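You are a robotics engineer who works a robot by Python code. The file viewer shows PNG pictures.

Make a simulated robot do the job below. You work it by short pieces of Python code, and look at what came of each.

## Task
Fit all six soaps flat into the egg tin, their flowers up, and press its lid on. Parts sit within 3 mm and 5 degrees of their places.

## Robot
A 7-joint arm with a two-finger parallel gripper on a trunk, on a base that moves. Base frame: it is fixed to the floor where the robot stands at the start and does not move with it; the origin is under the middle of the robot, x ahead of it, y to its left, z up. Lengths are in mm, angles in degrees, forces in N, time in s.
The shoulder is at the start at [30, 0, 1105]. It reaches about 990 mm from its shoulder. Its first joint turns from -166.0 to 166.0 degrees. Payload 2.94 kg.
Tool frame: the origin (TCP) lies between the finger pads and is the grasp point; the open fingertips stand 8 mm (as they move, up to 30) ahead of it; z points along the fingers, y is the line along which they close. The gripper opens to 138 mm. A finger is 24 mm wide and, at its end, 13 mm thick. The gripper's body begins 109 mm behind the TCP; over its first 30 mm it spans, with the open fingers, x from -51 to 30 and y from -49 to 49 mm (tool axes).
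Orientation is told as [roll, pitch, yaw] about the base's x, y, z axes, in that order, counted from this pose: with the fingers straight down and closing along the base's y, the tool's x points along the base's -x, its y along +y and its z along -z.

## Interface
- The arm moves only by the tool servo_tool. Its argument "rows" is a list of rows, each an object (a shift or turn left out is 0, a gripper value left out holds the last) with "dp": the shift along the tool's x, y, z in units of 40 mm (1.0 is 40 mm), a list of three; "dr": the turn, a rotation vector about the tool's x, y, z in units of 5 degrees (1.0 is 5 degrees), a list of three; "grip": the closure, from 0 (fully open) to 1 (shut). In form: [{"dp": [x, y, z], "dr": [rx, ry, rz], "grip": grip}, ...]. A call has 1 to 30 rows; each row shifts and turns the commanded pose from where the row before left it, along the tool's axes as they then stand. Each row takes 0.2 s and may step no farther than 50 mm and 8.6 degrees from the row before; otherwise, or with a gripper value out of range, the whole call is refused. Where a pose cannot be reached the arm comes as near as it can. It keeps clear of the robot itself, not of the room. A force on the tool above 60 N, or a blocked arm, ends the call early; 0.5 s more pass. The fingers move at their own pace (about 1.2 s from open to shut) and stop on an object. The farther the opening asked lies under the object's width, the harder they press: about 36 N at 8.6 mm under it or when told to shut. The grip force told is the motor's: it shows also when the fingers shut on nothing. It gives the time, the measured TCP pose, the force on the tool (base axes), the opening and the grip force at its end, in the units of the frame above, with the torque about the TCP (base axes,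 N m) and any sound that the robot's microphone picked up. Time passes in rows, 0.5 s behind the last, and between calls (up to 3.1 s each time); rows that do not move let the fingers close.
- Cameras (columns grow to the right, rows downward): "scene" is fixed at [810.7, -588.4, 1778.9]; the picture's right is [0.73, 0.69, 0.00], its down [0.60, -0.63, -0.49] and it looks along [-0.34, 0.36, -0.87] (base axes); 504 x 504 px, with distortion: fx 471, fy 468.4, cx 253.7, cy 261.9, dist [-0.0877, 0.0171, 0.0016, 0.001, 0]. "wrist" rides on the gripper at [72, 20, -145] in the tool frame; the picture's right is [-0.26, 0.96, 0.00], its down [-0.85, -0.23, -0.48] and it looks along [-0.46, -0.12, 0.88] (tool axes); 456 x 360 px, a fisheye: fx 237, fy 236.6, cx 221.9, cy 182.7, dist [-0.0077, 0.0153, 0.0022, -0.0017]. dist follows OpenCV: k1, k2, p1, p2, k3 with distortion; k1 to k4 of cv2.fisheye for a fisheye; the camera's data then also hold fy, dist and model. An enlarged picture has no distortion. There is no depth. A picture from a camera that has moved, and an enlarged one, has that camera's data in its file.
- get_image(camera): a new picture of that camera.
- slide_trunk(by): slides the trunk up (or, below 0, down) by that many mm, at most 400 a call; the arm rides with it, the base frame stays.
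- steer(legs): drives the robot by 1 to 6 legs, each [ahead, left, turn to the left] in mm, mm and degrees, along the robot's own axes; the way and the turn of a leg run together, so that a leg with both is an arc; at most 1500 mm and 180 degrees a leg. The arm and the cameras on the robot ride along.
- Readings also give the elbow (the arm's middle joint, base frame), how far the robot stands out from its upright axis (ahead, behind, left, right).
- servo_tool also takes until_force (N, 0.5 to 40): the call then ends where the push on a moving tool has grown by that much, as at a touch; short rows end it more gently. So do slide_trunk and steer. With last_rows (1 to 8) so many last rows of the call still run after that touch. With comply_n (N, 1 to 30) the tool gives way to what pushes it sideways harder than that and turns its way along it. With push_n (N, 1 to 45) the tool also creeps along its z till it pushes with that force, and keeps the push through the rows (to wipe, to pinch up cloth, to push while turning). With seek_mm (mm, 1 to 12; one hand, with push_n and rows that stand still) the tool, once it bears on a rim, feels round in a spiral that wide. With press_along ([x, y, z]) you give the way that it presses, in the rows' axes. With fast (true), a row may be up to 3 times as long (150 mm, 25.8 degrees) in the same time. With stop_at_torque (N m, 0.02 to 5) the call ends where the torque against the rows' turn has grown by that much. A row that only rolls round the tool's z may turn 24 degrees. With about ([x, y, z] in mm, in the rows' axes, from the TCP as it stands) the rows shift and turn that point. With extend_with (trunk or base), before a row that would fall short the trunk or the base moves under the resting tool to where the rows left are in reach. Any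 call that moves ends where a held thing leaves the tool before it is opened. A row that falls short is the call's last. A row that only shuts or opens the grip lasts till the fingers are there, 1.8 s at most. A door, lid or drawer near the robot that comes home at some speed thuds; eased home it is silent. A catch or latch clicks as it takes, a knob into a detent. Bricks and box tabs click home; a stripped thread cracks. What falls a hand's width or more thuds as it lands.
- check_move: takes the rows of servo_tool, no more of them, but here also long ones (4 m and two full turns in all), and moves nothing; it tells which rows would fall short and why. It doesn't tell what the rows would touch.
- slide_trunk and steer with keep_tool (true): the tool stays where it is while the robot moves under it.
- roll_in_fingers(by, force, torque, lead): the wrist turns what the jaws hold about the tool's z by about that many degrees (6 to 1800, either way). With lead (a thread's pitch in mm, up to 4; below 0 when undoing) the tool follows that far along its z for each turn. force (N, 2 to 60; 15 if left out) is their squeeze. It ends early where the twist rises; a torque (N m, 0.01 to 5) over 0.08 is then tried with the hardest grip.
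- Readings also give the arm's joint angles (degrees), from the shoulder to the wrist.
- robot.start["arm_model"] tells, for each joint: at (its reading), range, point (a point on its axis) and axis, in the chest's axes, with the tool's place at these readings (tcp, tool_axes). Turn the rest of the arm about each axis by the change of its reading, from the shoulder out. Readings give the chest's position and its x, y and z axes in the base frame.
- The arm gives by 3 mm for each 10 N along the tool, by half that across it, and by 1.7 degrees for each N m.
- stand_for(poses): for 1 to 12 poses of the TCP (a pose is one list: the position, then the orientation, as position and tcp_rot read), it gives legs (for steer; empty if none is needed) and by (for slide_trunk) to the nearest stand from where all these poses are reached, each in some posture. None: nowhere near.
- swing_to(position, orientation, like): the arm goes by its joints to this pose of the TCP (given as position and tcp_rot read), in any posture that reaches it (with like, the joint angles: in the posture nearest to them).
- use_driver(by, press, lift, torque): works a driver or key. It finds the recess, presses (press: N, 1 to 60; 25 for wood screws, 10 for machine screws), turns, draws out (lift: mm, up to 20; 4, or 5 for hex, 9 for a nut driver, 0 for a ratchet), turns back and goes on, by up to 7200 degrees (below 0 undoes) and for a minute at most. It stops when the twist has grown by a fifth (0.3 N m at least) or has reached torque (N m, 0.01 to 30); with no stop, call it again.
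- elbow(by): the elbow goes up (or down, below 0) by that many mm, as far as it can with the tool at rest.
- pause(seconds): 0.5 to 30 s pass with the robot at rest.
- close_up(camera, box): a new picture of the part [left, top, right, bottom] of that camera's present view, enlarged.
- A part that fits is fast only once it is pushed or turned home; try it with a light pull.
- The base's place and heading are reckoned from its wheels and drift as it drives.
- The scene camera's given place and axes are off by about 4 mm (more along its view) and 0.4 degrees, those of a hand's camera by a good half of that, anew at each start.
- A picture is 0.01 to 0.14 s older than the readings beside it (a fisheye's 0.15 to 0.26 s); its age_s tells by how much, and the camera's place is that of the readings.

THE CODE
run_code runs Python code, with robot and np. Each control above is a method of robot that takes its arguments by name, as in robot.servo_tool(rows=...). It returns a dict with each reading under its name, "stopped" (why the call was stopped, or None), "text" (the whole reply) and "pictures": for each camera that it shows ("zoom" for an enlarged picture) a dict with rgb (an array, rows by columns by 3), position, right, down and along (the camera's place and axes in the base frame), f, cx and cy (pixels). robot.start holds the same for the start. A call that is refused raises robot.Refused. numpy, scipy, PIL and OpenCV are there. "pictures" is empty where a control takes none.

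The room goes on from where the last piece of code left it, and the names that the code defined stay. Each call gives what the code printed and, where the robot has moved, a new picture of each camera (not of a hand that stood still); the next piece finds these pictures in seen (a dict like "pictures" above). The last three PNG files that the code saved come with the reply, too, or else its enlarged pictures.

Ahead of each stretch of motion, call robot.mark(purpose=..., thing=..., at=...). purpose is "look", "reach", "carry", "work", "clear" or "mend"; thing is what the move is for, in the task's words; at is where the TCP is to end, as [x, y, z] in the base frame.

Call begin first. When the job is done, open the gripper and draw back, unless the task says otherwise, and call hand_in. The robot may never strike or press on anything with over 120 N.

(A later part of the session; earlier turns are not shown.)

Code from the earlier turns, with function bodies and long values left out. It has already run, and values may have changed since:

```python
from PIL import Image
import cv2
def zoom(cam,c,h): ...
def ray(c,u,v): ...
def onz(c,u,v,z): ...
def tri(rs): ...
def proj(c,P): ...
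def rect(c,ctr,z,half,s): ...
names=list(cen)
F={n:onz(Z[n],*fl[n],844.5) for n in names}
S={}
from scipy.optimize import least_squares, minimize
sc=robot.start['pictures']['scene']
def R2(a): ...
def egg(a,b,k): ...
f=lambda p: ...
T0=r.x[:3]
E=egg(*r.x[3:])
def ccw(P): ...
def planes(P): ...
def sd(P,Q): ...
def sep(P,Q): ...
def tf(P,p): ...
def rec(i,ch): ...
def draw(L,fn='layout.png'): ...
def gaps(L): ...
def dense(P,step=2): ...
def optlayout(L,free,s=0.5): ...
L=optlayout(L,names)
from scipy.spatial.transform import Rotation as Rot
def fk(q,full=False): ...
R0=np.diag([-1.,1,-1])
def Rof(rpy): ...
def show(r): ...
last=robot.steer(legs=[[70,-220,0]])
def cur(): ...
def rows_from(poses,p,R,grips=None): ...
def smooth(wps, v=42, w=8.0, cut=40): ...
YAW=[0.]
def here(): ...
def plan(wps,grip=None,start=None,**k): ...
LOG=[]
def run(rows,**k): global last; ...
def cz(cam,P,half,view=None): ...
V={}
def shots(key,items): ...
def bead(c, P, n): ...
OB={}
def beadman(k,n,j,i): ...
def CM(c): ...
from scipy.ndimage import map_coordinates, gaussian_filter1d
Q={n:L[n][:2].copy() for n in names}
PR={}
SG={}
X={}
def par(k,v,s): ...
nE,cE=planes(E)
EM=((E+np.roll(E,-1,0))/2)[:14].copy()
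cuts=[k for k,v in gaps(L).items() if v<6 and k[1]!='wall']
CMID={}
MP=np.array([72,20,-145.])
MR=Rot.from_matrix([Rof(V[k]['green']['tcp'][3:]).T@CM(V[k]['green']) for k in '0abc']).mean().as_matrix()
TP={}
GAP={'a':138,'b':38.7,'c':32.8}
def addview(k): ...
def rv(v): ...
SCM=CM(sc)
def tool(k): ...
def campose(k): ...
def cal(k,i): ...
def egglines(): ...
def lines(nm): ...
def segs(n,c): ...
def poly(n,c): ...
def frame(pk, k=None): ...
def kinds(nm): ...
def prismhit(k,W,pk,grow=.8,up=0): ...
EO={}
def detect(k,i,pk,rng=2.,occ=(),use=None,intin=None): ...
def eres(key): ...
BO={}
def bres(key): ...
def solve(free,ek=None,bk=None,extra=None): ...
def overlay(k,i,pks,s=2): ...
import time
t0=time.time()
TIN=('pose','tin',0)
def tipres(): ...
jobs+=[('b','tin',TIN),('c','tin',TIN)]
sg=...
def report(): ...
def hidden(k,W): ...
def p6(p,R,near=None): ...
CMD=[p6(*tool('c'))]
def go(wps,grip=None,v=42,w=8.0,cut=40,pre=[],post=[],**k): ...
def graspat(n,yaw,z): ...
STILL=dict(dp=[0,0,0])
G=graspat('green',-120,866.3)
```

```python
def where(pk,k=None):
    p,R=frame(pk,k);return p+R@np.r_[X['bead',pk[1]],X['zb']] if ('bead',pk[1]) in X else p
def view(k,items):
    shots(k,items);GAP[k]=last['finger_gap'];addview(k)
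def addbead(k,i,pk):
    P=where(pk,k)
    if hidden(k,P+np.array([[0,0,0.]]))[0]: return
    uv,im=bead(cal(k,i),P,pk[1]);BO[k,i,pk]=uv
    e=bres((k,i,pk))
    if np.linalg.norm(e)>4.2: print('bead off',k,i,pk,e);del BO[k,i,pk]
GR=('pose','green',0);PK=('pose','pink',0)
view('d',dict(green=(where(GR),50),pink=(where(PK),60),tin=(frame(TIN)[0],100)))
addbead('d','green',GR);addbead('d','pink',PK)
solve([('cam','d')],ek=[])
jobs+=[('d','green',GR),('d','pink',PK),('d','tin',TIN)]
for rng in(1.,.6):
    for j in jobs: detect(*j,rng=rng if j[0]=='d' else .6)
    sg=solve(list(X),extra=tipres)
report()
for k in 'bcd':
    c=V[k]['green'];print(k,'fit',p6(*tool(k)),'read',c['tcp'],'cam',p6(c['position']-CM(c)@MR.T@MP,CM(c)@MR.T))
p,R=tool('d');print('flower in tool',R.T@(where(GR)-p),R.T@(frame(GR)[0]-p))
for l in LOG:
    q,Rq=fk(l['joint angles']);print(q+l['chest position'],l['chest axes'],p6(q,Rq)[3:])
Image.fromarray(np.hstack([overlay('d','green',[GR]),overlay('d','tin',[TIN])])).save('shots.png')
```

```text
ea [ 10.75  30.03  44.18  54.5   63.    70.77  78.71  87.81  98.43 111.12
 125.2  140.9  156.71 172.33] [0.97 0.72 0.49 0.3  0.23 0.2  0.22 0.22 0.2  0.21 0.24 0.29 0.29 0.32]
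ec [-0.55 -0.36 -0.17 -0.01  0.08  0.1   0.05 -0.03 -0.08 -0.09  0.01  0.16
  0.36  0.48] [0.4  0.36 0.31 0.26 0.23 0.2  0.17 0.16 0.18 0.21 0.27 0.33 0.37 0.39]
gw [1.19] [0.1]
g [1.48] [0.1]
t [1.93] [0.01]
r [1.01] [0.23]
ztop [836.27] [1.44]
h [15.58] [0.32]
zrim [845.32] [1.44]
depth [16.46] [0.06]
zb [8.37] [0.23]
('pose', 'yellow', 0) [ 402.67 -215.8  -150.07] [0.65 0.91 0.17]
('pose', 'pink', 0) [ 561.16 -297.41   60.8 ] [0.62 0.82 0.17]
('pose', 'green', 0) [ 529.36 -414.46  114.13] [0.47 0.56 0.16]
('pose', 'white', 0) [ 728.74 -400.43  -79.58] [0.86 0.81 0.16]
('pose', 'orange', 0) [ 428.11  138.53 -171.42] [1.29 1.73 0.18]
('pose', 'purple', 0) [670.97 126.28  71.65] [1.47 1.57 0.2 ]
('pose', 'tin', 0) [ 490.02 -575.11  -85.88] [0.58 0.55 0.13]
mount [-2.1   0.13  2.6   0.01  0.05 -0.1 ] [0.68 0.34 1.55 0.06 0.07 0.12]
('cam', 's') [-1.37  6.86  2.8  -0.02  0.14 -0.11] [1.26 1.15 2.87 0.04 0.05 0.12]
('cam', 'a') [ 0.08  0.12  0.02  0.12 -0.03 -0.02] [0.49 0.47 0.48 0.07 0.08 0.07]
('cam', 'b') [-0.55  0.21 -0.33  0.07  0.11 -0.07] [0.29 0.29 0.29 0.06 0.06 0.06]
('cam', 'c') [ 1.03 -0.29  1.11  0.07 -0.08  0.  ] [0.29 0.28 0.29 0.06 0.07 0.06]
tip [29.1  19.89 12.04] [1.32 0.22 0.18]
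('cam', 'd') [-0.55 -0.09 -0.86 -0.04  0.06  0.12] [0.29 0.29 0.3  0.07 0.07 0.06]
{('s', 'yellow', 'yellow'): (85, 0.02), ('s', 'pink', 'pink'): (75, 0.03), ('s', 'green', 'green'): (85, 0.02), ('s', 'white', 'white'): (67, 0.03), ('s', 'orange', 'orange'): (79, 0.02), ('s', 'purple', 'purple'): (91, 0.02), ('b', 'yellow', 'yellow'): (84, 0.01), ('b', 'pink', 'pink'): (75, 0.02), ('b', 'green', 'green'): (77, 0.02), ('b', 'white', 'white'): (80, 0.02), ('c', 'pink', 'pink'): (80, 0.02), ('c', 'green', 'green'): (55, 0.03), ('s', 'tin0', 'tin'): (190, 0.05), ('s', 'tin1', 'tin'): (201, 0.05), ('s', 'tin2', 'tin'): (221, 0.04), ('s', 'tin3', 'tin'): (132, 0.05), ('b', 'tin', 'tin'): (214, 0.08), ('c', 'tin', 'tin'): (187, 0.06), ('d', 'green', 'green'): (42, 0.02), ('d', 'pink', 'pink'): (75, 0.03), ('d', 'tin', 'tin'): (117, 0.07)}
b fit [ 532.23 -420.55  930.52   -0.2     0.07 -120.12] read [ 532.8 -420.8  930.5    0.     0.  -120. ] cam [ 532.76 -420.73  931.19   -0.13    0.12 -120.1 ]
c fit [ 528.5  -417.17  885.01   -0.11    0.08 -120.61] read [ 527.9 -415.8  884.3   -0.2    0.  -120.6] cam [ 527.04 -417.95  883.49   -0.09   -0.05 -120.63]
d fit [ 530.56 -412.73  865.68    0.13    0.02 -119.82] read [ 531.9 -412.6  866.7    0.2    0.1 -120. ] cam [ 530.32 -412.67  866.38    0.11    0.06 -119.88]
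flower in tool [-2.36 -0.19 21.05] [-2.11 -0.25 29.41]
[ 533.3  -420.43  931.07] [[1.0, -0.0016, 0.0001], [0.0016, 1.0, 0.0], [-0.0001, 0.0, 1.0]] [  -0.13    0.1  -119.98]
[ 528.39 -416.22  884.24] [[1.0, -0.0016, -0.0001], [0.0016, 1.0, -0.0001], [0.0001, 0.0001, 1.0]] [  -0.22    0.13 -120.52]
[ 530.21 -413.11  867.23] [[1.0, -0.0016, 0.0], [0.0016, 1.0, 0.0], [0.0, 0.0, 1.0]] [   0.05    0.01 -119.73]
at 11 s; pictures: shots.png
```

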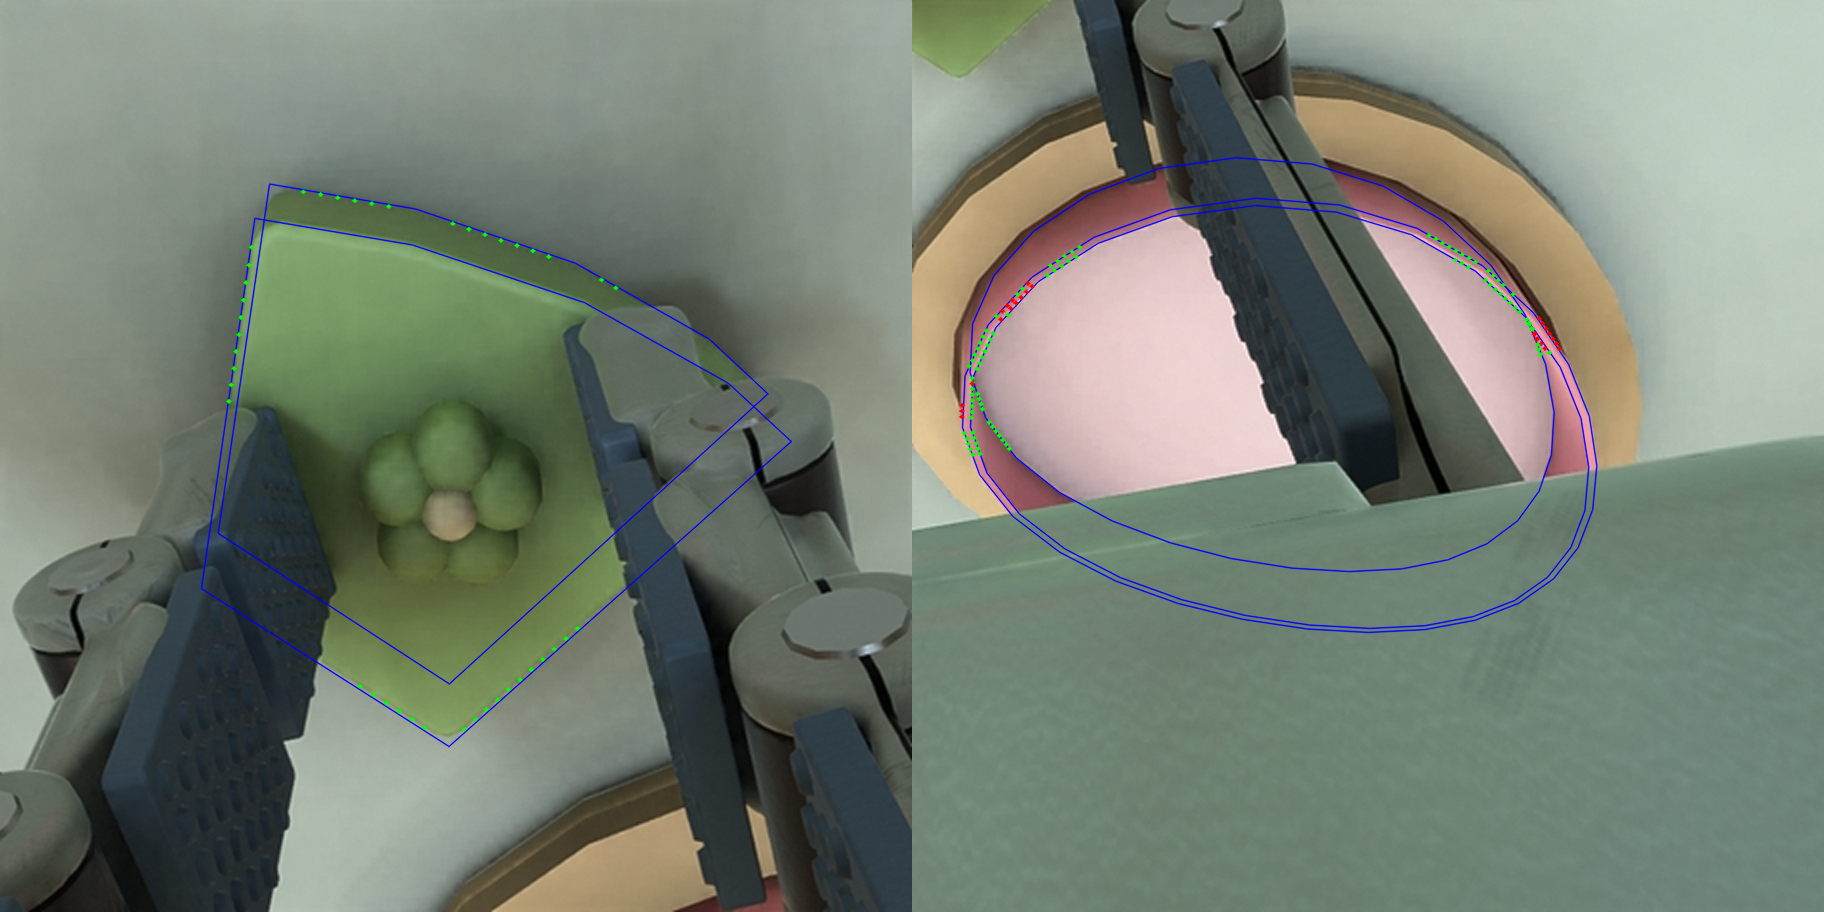

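```python
CMD[0]=p6(*tool('d'))
run([dict(grip=.89),STILL,STILL])
view('e',dict(green=(where(GR),45),pink=(where(PK),60)))
```

```text
{'stopped': None, 'time': 11.7, 'position': [531.9, -412.6, 866.7], 'tcp_rot': [0.1, 0.0, -119.8], 'force': [0.1, 0.1, 0.4], 'wrist_torque': [-0.04, -0.04, -0.01], 'finger_gap': 19.5, 'finger_force': 14.0, 'joint angles': [-2.7, 37.9, -33.8, 107.8, 29.9, 43.3, 71.9], 'chest position': [67.2, -223.0, 1106.9], 'robot x, y, heading': [65.0, -218.2, -0.3]}
['mean force: [0.01, -0.15, -0.21]', "joints allow a turn about the tool's z of: [120.0, -320.0]"]
at 12 s; pictures: scene, wrist, shots.png
```

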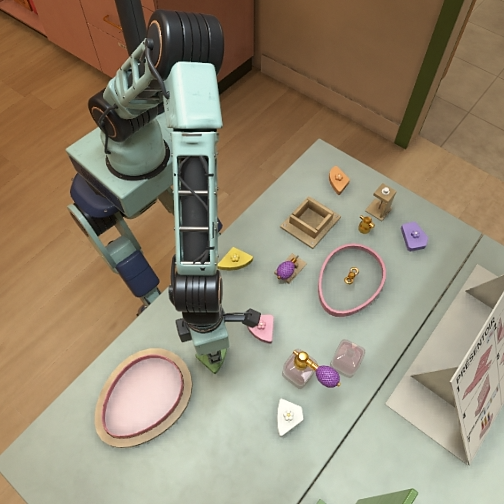

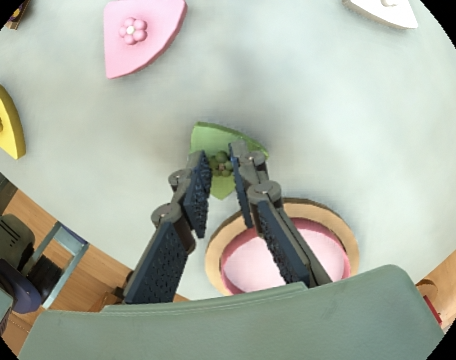

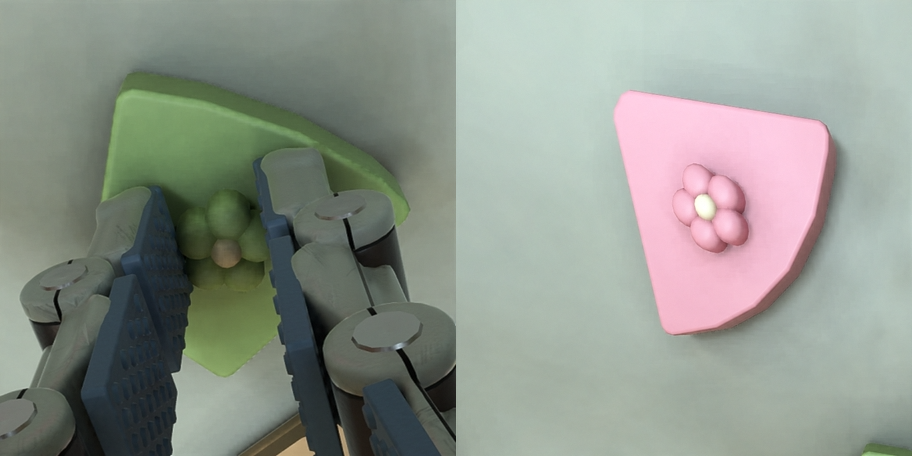

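```python
def heldinit(n,k,tag,src=None):
    p,R=tool(k);q,Rq=frame(src or ('pose',n,0),k);M=R0@R.T@Rq;a=np.degrees(np.arctan2(M[1,0],M[0,0]))
    t=Rot.from_matrix(M@rv([0,0,-a])).as_rotvec(degrees=True)
    pk=('pose',n,tag);par(pk,[*(R.T@(q-p)),t[0],t[1],a],[1.5,1.5,.4,.4,.6,3]);return pk
def target(n,off=(0,0,0),dz=0):
    p,R=frame(TIN);return p+R@np.r_[Q[n]+off[:2],(X['h']-X['depth'])[0]+dz],R@rv([0,0,off[2]])
def toolfor(pk,q,Rq,near):
    x=X[pk];M=R0@rv([x[3],x[4],0])@rv([0,0,x[5]]);R=Rq@M.T;return p6(q-R@x[:3],R,near)
def fitview(k,js,free,rngs=(1.5,.8,.6)):
    for rng in rngs:
        for j in js: detect(k,j[0],j[1],rng=min(rng,1.) if j[1][1]=='tin' else rng,**(j[2] if len(j)>2 else {}))
        s=solve(free,ek=[e for e in EO if e[0]==k],bk=[e for e in BO if e[0]==k])
    for f in free: print(f,X[f],s[f])
    print({e[1:2]+e[2][1:2]:(len(EO[e][0]),round(float(np.median(np.abs(eres(e)))),2)) for e in EO if e[0]==k})
H=heldinit('green','d','h0')
TP['e']=tool('d');SG['cam','e'][:]=[.15]*3+[.05]*3
fitview('e',[('green',H),('pink',PK)],[H,('cam','e')])
hv=toolfor(H,*target('green',dz=21),40);print(hv)
robot.mark(purpose='carry',thing='green soap',at=[float(hv[0]),float(hv[1]),float(hv[2]-21)])
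c=CMD[0]
go([[c[0],c[1],912,c[5]+4],np.r_[hv[:2],915,hv[3:5],hv[5]-6],hv],cut=20,post=[STILL]*2)
view('f',dict(green=(np.r_[hv[:2],hv[2]-30],48),tin=(frame(TIN)[0],102)))
```

```text
('pose', 'green', 'h0') [  -2.13    0.06   29.43   -0.16   -0.04 -126.04] [0.08 0.06 0.26 0.35 0.44 0.12]
('cam', 'e') [ 0.05 -0.01 -0.05 -0.01 -0.    0.  ] [0.08 0.06 0.11 0.04 0.05 0.04]
{('green', 'green'): (38, 0.02), ('pink', 'pink'): (75, 0.01)}
[ 449.39 -565.17  894.86    0.16    0.04   40.16]
23 rows to [ 449.39 -565.17  894.86    0.16    0.04   40.16]
{'stopped': None, 'time': 16.8, 'position': [448.1, -565.7, 894.9], 'tcp_rot': [0.0, 0.0, 40.2], 'force': [0.8, -0.1, -0.2], 'wrist_torque': [0.03, -0.04, 0.02], 'finger_gap': 19.5, 'finger_force': 13.2, 'joint angles': [43.9, 32.3, -0.6, 103.1, 0.4, 44.7, -85.0], 'chest position': [67.2, -223.0, 1106.9], 'robot x, y, heading': [65.0, -218.2, -0.3]}
['mean force: [0.04, 0.09, -0.75]', "joints allow a turn about the tool's z of: [300.0, -130.0]"]
at 17 s; pictures: scene, wrist, shots.png
```

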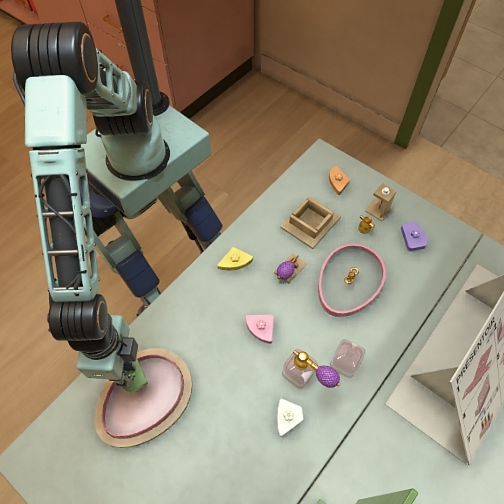

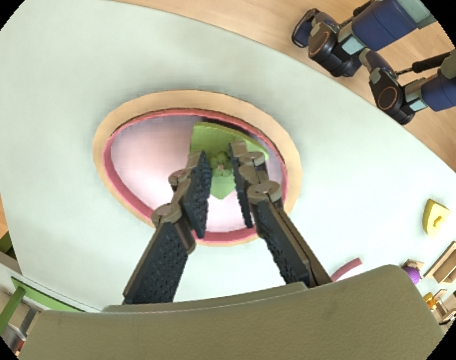

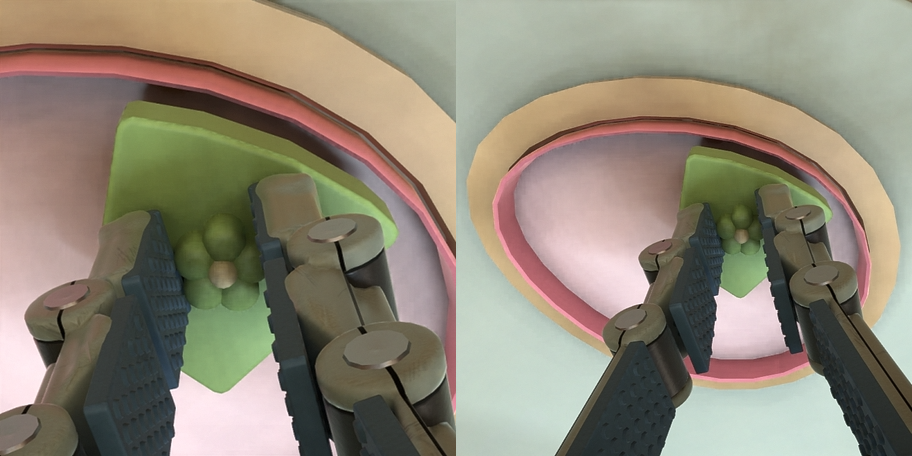

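```python
def tinpt(x,y): p,R=frame(TIN);return p+R@[x,y,0]
YE=('pose','yellow',0)
view('f',dict(green=(where(H,'f'),48),tin=(frame(TIN)[0],102),tinA=(tinpt(50,0),60),yellow=(where(YE),55)))
H1=heldinit('green','f','h1',H);SG[H1][:]=[.5,.3,.4,.4,1,1]
addbead('f','green',H1)
fitview('f',[('green',H1),('green',TIN,dict(occ=[H1])),('tin',TIN,dict(occ=[H1])),('tinA',TIN,dict(occ=[H1]))],[H1,('cam','f')],rngs=(1.5,1,1,.8,.6))
def relerr(pk,k=None):
    p,R=frame(TIN);q,Rq=frame(pk,k);M=R.T@Rq;e=R.T@(q-p)-np.r_[Q[pk[1]],(X['h']-X['depth'])[0]]
    return np.r_[e,Rot.from_matrix(M).as_euler('xyz',degrees=True)]
print(relerr(H1,'f'))
detect('f','yellow',YE,rng=1.5)
def redetect(rng=.6):
    pass
sg=solve(list(X),extra=tipres);report();print(relerr(H1,'f'),p6(*tool('f')))
Image.fromarray(np.vstack([np.hstack([overlay('f','green',[H1,TIN]),overlay('f','tin',[TIN])]),np.hstack([overlay('f','tinA',[TIN]),overlay('f','yellow',[YE])])])).save('shots.png')
```

```text
('pose', 'green', 'h1') [  -2.08    0.14   29.34   -0.34    0.02 -126.1 ] [0.08 0.05 0.22 0.32 0.33 0.12]
('cam', 'f') [ 0.41  0.05  0.48  0.51 -0.32 -0.45] [0.05 0.16 0.09 0.07 0.06 0.07]
{('green', 'green'): (38, 0.02), ('green', 'tin'): (74, 0.19), ('tin', 'tin'): (221, 0.19), ('tinA', 'tin'): (123, 0.14)}
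[ 0.66 -0.09 21.42  0.5   0.23 -0.44]
ea [ 10.74  31.22  44.04  54.44  63.03  70.7   78.72  87.81  98.49 111.19
 125.23 141.04 156.71 172.34] [0.94 0.62 0.37 0.25 0.2  0.19 0.21 0.21 0.19 0.19 0.24 0.28 0.25 0.32]
ec [-0.7  -0.39 -0.27 -0.12 -0.04 -0.02 -0.04 -0.1  -0.15 -0.17 -0.07  0.1
  0.28  0.41] [0.34 0.31 0.27 0.23 0.2  0.18 0.16 0.15 0.16 0.18 0.21 0.25 0.28 0.3 ]
gw [1.14] [0.1]
g [1.53] [0.1]
t [1.93] [0.01]
r [1.03] [0.23]
ztop [836.1] [0.39]
h [15.6] [0.31]
zrim [845.06] [0.43]
depth [16.5] [0.05]
zb [8.37] [0.22]
('pose', 'yellow', 0) [ 402.63 -216.17 -150.09] [0.5  0.78 0.15]
('pose', 'pink', 0) [ 560.97 -297.66   60.77] [0.46 0.58 0.15]
('pose', 'green', 0) [ 529.2  -414.57  114.12] [0.23 0.31 0.14]
('pose', 'white', 0) [ 728.36 -400.61  -79.55] [0.66 0.56 0.14]
('pose', 'orange', 0) [ 427.97  137.96 -171.45] [1.12 1.55 0.16]
('pose', 'purple', 0) [670.65 125.85  71.63] [1.31 1.28 0.19]
('pose', 'tin', 0) [ 489.92 -575.1   -85.84] [0.31 0.37 0.11]
mount [-2.13 -0.06  3.01 -0.04 -0.03 -0.06] [0.44 0.29 0.56 0.06 0.06 0.11]
('cam', 's') [-2.31  6.34  1.55  0.01  0.12 -0.12] [1.05 1.   2.2  0.04 0.04 0.11]
('cam', 'a') [-0.    0.13 -0.09  0.07  0.06  0.03] [0.46 0.45 0.48 0.07 0.07 0.06]
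('cam', 'b') [-0.56  0.12 -0.49  0.19  0.1  -0.02] [0.17 0.16 0.21 0.05 0.06 0.05]
('cam', 'c') [ 1.02 -0.38  1.01  0.18 -0.1   0.05] [0.16 0.15 0.18 0.06 0.06 0.05]
tip [28.82 19.84 12.  ] [0.77 0.19 0.16]
('cam', 'd') [-0.55 -0.16 -0.93  0.06  0.03  0.17] [0.16 0.15 0.19 0.06 0.07 0.05]
('cam', 'e') [-0.01  0.02  0.01  0.01 -0.    0.02] [0.13 0.13 0.14 0.05 0.05 0.04]
('pose', 'green', 'h0') [  -2.28   -0.04   29.45   -0.16   -0.03 -126.11] [0.28 0.22 0.33 0.36 0.47 0.18]
('cam', 'f') [ 0.22 -0.    0.31  0.43 -0.26 -0.34] [0.39 0.33 0.21 0.07 0.07 0.05]
('pose', 'green', 'h1') [  -2.23    0.05   29.39   -0.33   -0.06 -126.16] [0.27 0.21 0.32 0.32 0.37 0.17]
{('s', 'yellow', 'yellow'): (85, 0.02), ('s', 'pink', 'pink'): (75, 0.03), ('s', 'green', 'green'): (85, 0.02), ('s', 'white', 'white'): (67, 0.02), ('s', 'orange', 'orange'): (79, 0.02), ('s', 'purple', 'purple'): (91, 0.02), ('b', 'yellow', 'yellow'): (84, 0.01), ('b', 'pink', 'pink'): (75, 0.02), ('b', 'green', 'green'): (77, 0.02), ('b', 'white', 'white'): (80, 0.02), ('c', 'pink', 'pink'): (80, 0.02), ('c', 'green', 'green'): (55, 0.03), ('s', 'tin0', 'tin'): (190, 0.04), ('s', 'tin1', 'tin'): (201, 0.06), ('s', 'tin2', 'tin'): (221, 0.03), ('s', 'tin3', 'tin'): (132, 0.04), ('b', 'tin', 'tin'): (214, 0.09), ('c', 'tin', 'tin'): (187, 0.06), ('d', 'green', 'green'): (42, 0.02), ('d', 'pink', 'pink'): (75, 0.03), ('d', 'tin', 'tin'): (117, 0.07), ('e', 'green', 'green'): (38, 0.02), ('e', 'pink', 'pink'): (75, 0.02), ('f', 'green', 'green'): (38, 0.01), ('f', 'green', 'tin'): (74, 0.17), ('f', 'tin', 'tin'): (221, 0.16), ('f', 'tinA', 'tin'): (123, 0.11), ('f', 'yellow', 'yellow'): (30, 0.13)}
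[ 0.7  -0.05 21.45  0.51  0.21 -0.43] [ 449.02 -566.14  894.99    0.21   -0.47   39.89]
at 17 s; pictures: shots.png
```

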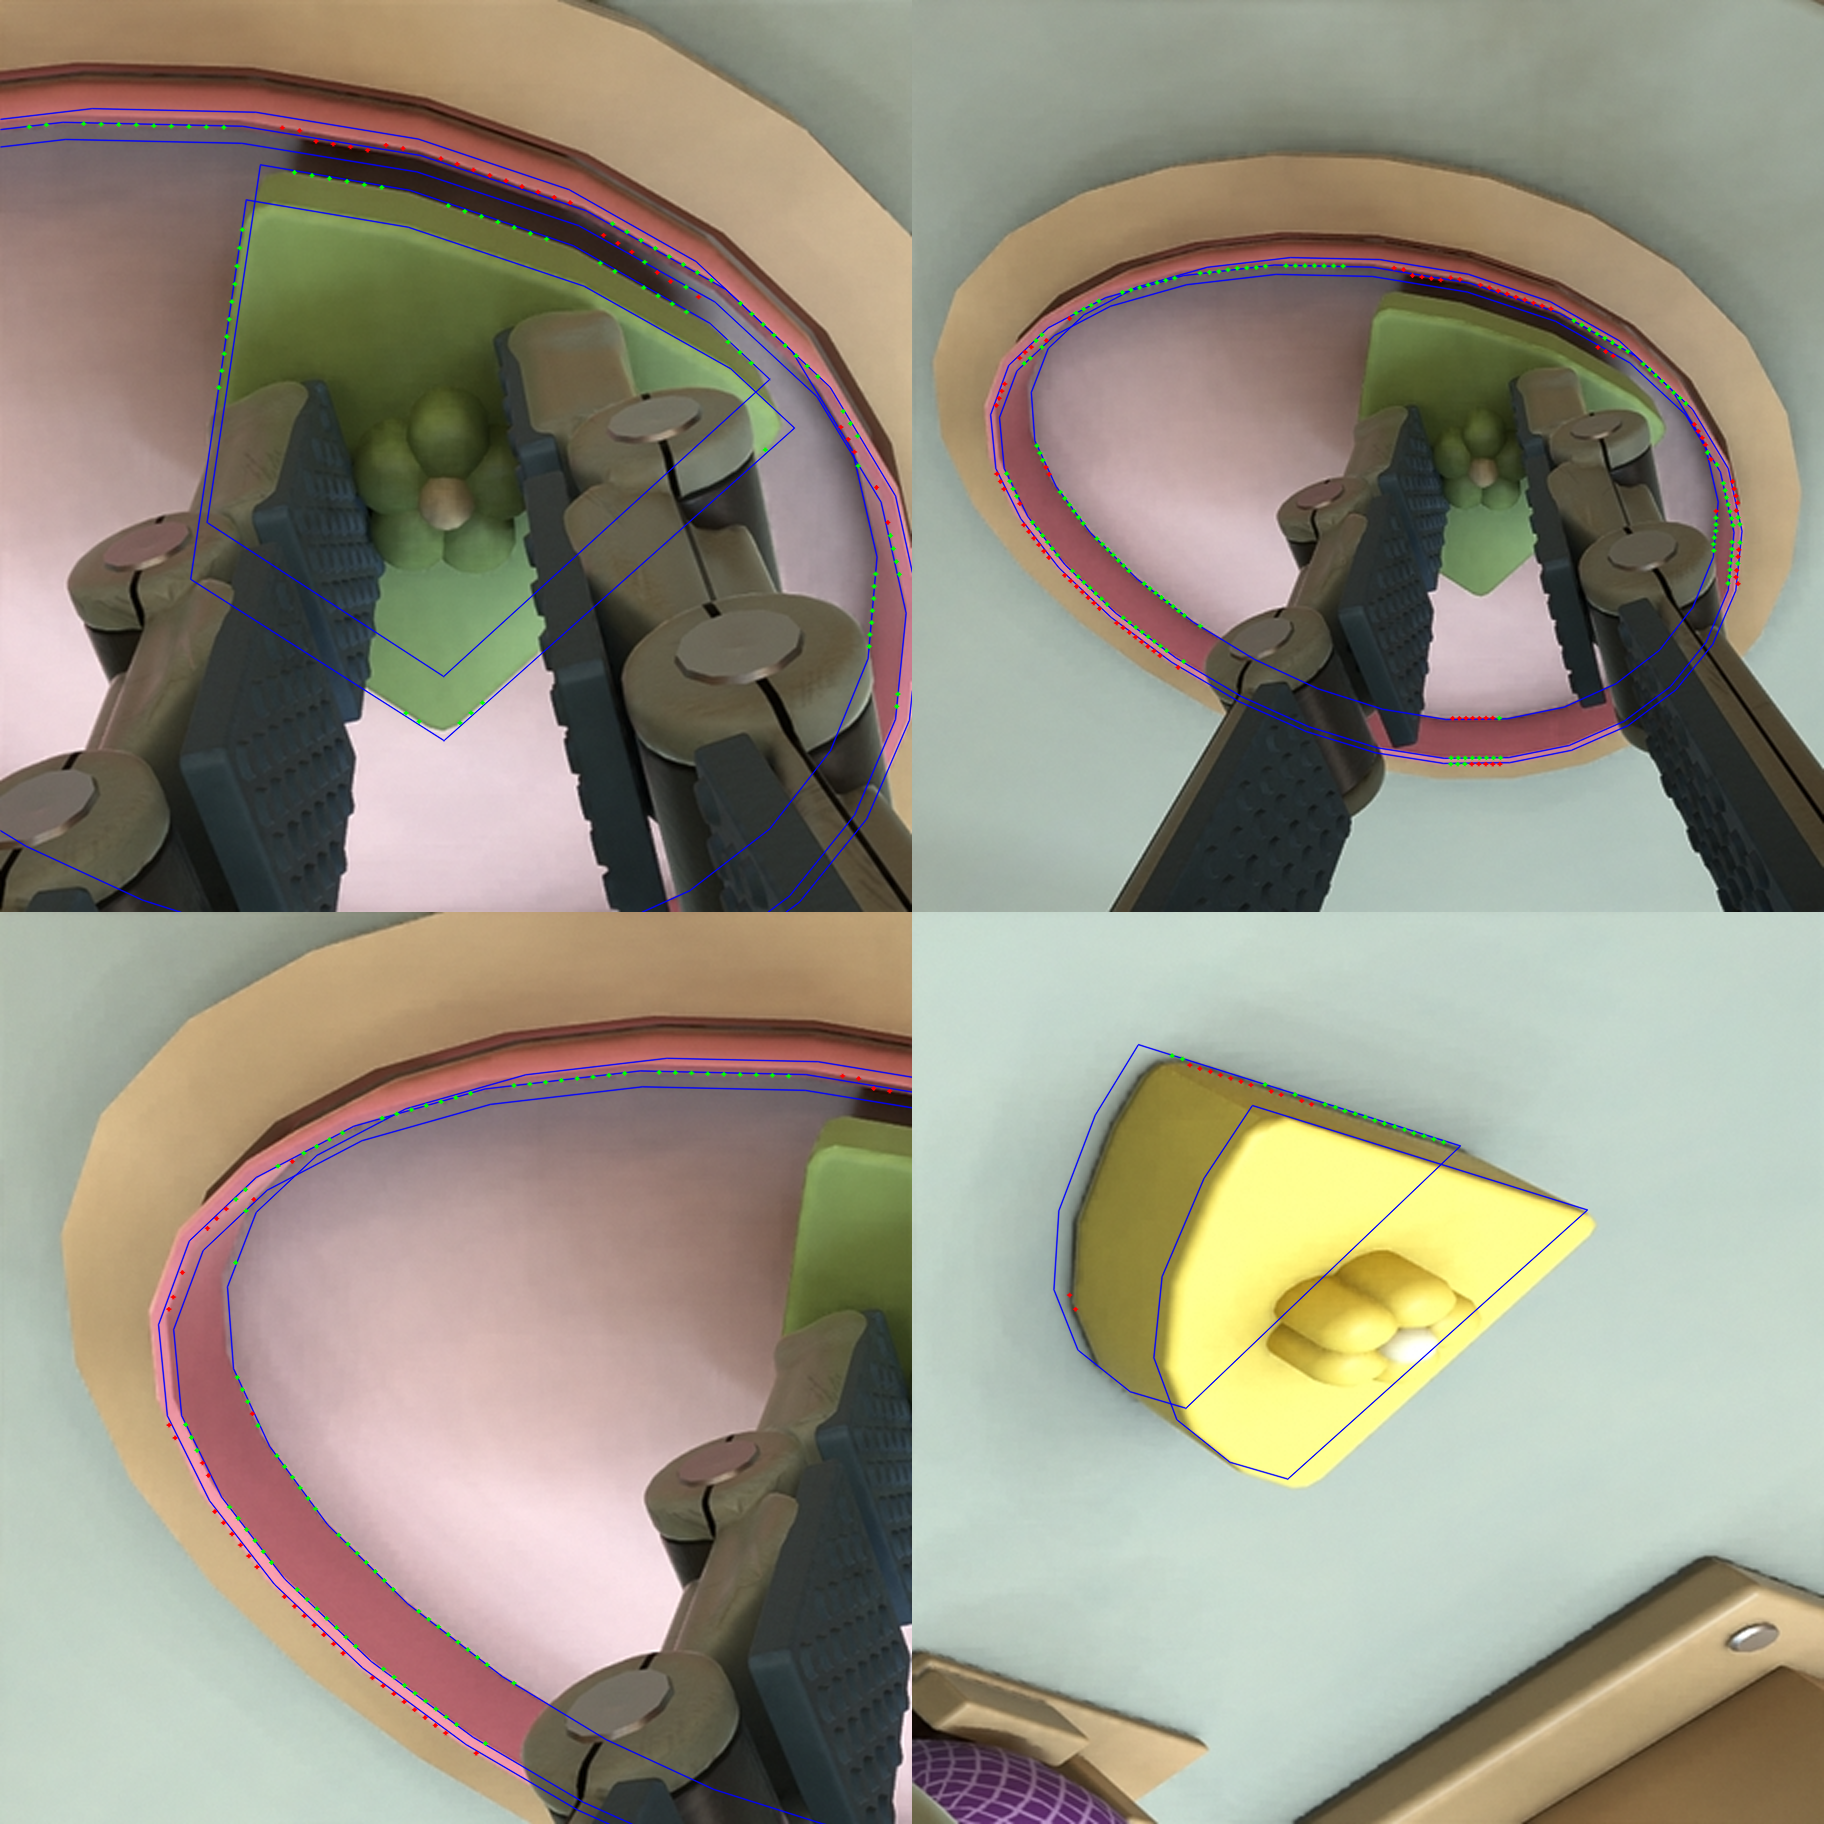

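```python
def detect(k,i,pk,rng=2.,occ=(),use=None,intin=None):
    c=cal(k,i);nm=pk[1];p,R=frame(pk,k);o=R.T@(c['position']-p);n,cc=lines(nm);ring=nm in('tin','lid');coarse=ring and rng>.9
    lab=cv2.cvtColor(c['rgb'].astype(np.float32)/255,cv2.COLOR_RGB2Lab)*([1,1,1] if nm in('tin','white','lid') else [.5,1,1])
    pts=[];meta=[]
    for kd,(off,z) in kinds(nm).items():
        if use is not None and kd not in use: continue
        for e,(a,b) in segs(n,cc+off).items():
            l=np.linalg.norm(b-a);face=(n[e]@o[:2]-cc[e]-off)/(o[2]-z)
            if nm=='tin':
                if kd==2 and face>-.12: continue
                if kd==1 and -.22<face<.12: continue
                if kd==0 and -.12<face<0: continue
                if coarse and((kd==0 and face<0) or(kd==1 and face>0)): continue
            elif nm=='lid':
                if kd==2 and face<.1: continue
                if kd==1 and 0<face<.1: continue
                if coarse and((kd==0 and face<0) or(kd==1 and face>0)): continue
            elif (kd==0)!=(face<0) or -.0<face<.06: continue
            mg=2 if ring else 3.2
            for s in np.arange(mg,l-mg,2): pts.append(np.r_[a+(b-a)*s/l,z]);meta.append((kd,e))
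    pts=np.array(pts);meta=np.array(meta);N=np.c_[n[meta[:,1]],np.zeros(len(pts))];Tn=np.c_[-N[:,1],N[:,0],N[:,2]]
    W=pts@R.T+p;ok=~hidden(k,W)
    for q in occ: ok&=~prismhit(k,W,q,grow=max(.8,rng) if ring else .3)
    if intin is not None:
        tp_,tR=frame(intin);oo=tR.T@(c['position']-tp_);D=(W-tp_)@tR-oo;Hh=oo+D*(-oo[2]/D[:,2])[:,None];en,ec=egglines();ok&=((Hh[:,:2]@en.T-ec).max(1)<-.6)|(W[:,2]>tp_[2])
    ss=np.arange(-rng-.5,rng+.501,.05);prof=0
    for tt in(-.7,-.35,0,.35,.7):
        uv=proj(c,((pts+tt*Tn)[:,None]+ss[None,:,None]*N[:,None]).reshape(-1,3)@R.T+p)
        ok&=((uv>2)&(uv<lab.shape[0]-3)).all(1).reshape(len(pts),-1).all(1)
        prof=prof+np.stack([map_coordinates(lab[...,j],[uv[:,1],uv[:,0]],order=1,mode='nearest') for j in range(3)],-1).reshape(len(pts),-1,3)/5
    G=gaussian_filter1d(prof,3,axis=1,order=1)[:,10:-10]/.05;ss=ss[10:-10];gr=np.linalg.norm(G,axis=2)
    if coarse: gr=G[...,1]*np.array([1,-1,1 if nm=='tin' else -1])[meta[:,0]][:,None]
    j=(gr*np.exp(-.5*(ss/rng)**2)).argmax(1)
    for _ in range(5):
        ar=np.arange(len(j));jj=np.clip(j[:,None]+[-1,0,1],0,len(ss)-1);j=jj[ar,gr[ar[:,None],jj].argmax(1)]
    ok&=(j>0)&(j<len(ss)-1)&(gr[ar,j]>6)
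    uv=proj(c,(pts+ss[j][:,None]*N)@R.T+p)
    EO[k,i,pk]=(np.c_[(uv[ok]-[c['cx'],c['cy']])/c['f'],np.ones(ok.sum())],meta[ok])
    if not ok.any(): del EO[k,i,pk]
for k in 'abcdf': SG['cam',k][:]=[.8]*3+[.16,.16,.25]
X['cam','f'][:]=0
JF=[('green',H1),('green',TIN,dict(occ=[H1])),('tin',TIN,dict(occ=[H1])),('tinA',TIN,dict(occ=[H1])),('yellow',YE)]
def fitview(k,js,free,rngs=(3,1.5,1,.6)):
    for rng in rngs:
        for j in js: detect(k,j[0],j[1],rng=min(rng,1.5) if str(j[1][2])[0]=='h' and j[1][1]!='lid' else rng,**(j[2] if len(j)>2 else {}))
        s=solve(free,ek=[e for e in EO if e[0]==k],bk=[e for e in BO if e[0]==k])
    for f in free: print(f,X[f],s[f])
    print({e[1:2]+e[2][1:2]:(len(EO[e][0]),round(float(np.median(np.abs(eres(e)))),2)) for e in EO if e[0]==k})
fitview('f',JF,[H1,('cam','f')],rngs=(4,3,1.5,1))
for it in range(2):
    for j in jobs: detect(*j,rng=1. if it==0 else .6)
    sg=solve(list(X),extra=tipres)
    fitview('f',JF,[H1,('cam','f')],rngs=(.6,))
report();print(relerr(H1,'f'),p6(*tool('f')))
Image.fromarray(np.vstack([np.hstack([overlay('f','green',[H1,TIN]),overlay('f','tin',[TIN])]),np.hstack([overlay('f','tinA',[TIN]),overlay('f','yellow',[YE])])])).save('shots.png')
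```

```text
('pose', 'green', 'h1') [  -2.25    0.05   29.43   -0.3    -0.01 -126.15] [0.08 0.05 0.22 0.31 0.33 0.12]
('cam', 'f') [ 2.1   0.9  -0.89  0.04  0.24  0.36] [0.04 0.04 0.07 0.02 0.05 0.01]
{('green', 'green'): (37, 0.02), ('green', 'tin'): (66, 0.1), ('tin', 'tin'): (183, 0.16), ('tinA', 'tin'): (111, 0.1), ('yellow', 'yellow'): (34, 0.06)}
('pose', 'green', 'h1') [  -2.38   -0.     29.4    -0.33    0.03 -126.21] [0.08 0.05 0.22 0.31 0.34 0.12]
('cam', 'f') [ 0.87  0.61 -0.91  0.31  0.07  0.24] [0.03 0.04 0.06 0.02 0.04 0.01]
{('green', 'green'): (36, 0.01), ('green', 'tin'): (83, 0.06), ('tin', 'tin'): (261, 0.12), ('tinA', 'tin'): (169, 0.1), ('yellow', 'yellow'): (26, 0.03)}
('pose', 'green', 'h1') [  -2.42   -0.02   29.43   -0.34    0.06 -126.19] [0.08 0.05 0.22 0.31 0.33 0.12]
('cam', 'f') [ 1.01  0.28 -0.54  0.4   0.13  0.29] [0.03 0.07 0.07 0.04 0.04 0.01]
{('green', 'green'): (37, 0.02), ('green', 'tin'): (82, 0.05), ('tin', 'tin'): (276, 0.1), ('tinA', 'tin'): (169, 0.07), ('yellow', 'yellow'): (21, 0.06)}
ea [ 10.79  30.07  44.28  54.54  62.98  70.63  78.77  87.79  98.41 111.12
 125.24 140.83 156.75 172.32] [0.49 0.6  0.38 0.25 0.2  0.17 0.19 0.19 0.19 0.2  0.23 0.26 0.27 0.35]
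ec [-0.64 -0.38 -0.21 -0.06  0.03  0.05  0.01 -0.05 -0.11 -0.11 -0.03  0.11
  0.32  0.45] [0.36 0.32 0.28 0.24 0.21 0.19 0.17 0.16 0.17 0.19 0.22 0.26 0.29 0.31]
gw [1.15] [0.1]
g [1.47] [0.1]
t [1.9] [0.01]
r [1.02] [0.23]
ztop [836.28] [0.42]
h [15.54] [0.31]
zrim [844.9] [0.45]
depth [16.57] [0.06]
zb [8.4] [0.23]
('pose', 'yellow', 0) [ 402.8  -215.85 -150.19] [0.57 0.82 0.16]
('pose', 'pink', 0) [ 561.   -297.78   60.68] [0.48 0.61 0.16]
('pose', 'green', 0) [ 528.9  -414.68  113.98] [0.27 0.33 0.15]
('pose', 'white', 0) [ 728.3  -401.23  -79.67] [0.7  0.62 0.15]
('pose', 'orange', 0) [ 429.01  138.61 -171.51] [1.25 1.65 0.17]
('pose', 'purple', 0) [671.78 126.1   71.52] [1.42 1.39 0.2 ]
('pose', 'tin', 0) [ 489.11 -575.27  -85.95] [0.41 0.42 0.12]
mount [-2.77 -0.18  2.71 -0.08  0.12 -0.01] [0.48 0.32 0.58 0.07 0.07 0.13]
('cam', 's') [-4.02  4.8   2.76  0.04  0.04 -0.26] [1.15 1.05 2.38 0.04 0.05 0.12]
('cam', 'a') [-0.07  0.12  0.03  0.11 -0.03 -0.01] [0.7  0.67 0.73 0.08 0.09 0.09]
('cam', 'b') [-0.74  0.14 -0.32  0.12  0.17 -0.12] [0.2  0.17 0.25 0.07 0.07 0.07]
('cam', 'c') [ 0.88 -0.37  1.17  0.14 -0.03 -0.06] [0.2  0.17 0.22 0.07 0.08 0.07]
tip [28.38 19.8  11.95] [0.83 0.19 0.16]
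('cam', 'd') [-0.69 -0.13 -0.81  0.01  0.08  0.06] [0.2  0.17 0.23 0.08 0.08 0.07]
('cam', 'e') [-0.01 -0.01  0.02  0.    0.   -0.01] [0.14 0.14 0.14 0.05 0.05 0.05]
('pose', 'green', 'h0') [  -2.47   -0.11   29.48   -0.16    0.02 -126.13] [0.31 0.23 0.33 0.36 0.47 0.19]
('cam', 'f') [ 1.01  0.28 -0.54  0.4   0.13  0.29] [0.53 0.41 0.24 0.07 0.08 0.07]
('pose', 'green', 'h1') [  -2.42   -0.02   29.43   -0.34    0.06 -126.19] [0.3  0.22 0.32 0.32 0.37 0.19]
{('s', 'yellow', 'yellow'): (85, 0.01), ('s', 'pink', 'pink'): (75, 0.03), ('s', 'green', 'green'): (84, 0.03), ('s', 'white', 'white'): (67, 0.02), ('s', 'orange', 'orange'): (79, 0.02), ('s', 'purple', 'purple'): (91, 0.01), ('b', 'yellow', 'yellow'): (83, 0.02), ('b', 'pink', 'pink'): (75, 0.02), ('b', 'green', 'green'): (75, 0.02), ('b', 'white', 'white'): (80, 0.02), ('c', 'pink', 'pink'): (80, 0.01), ('c', 'green', 'green'): (54, 0.02), ('s', 'tin0', 'tin'): (183, 0.03), ('s', 'tin1', 'tin'): (167, 0.06), ('s', 'tin2', 'tin'): (223, 0.02), ('s', 'tin3', 'tin'): (132, 0.03), ('b', 'tin', 'tin'): (176, 0.07), ('c', 'tin', 'tin'): (162, 0.05), ('d', 'green', 'green'): (41, 0.03), ('d', 'pink', 'pink'): (75, 0.02), ('d', 'tin', 'tin'): (94, 0.06), ('e', 'green', 'green'): (38, 0.02), ('e', 'pink', 'pink'): (75, 0.02), ('f', 'green', 'green'): (37, 0.02), ('f', 'green', 'tin'): (82, 0.05), ('f', 'tin', 'tin'): (276, 0.1), ('f', 'tinA', 'tin'): (169, 0.07), ('f', 'yellow', 'yellow'): (21, 0.06)}
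[ 0.36  1.53 20.84  0.02  0.13  0.28] [ 449.81 -565.86  894.13    0.44   -0.15   40.52]
at 17 s; pictures: shots.png
```

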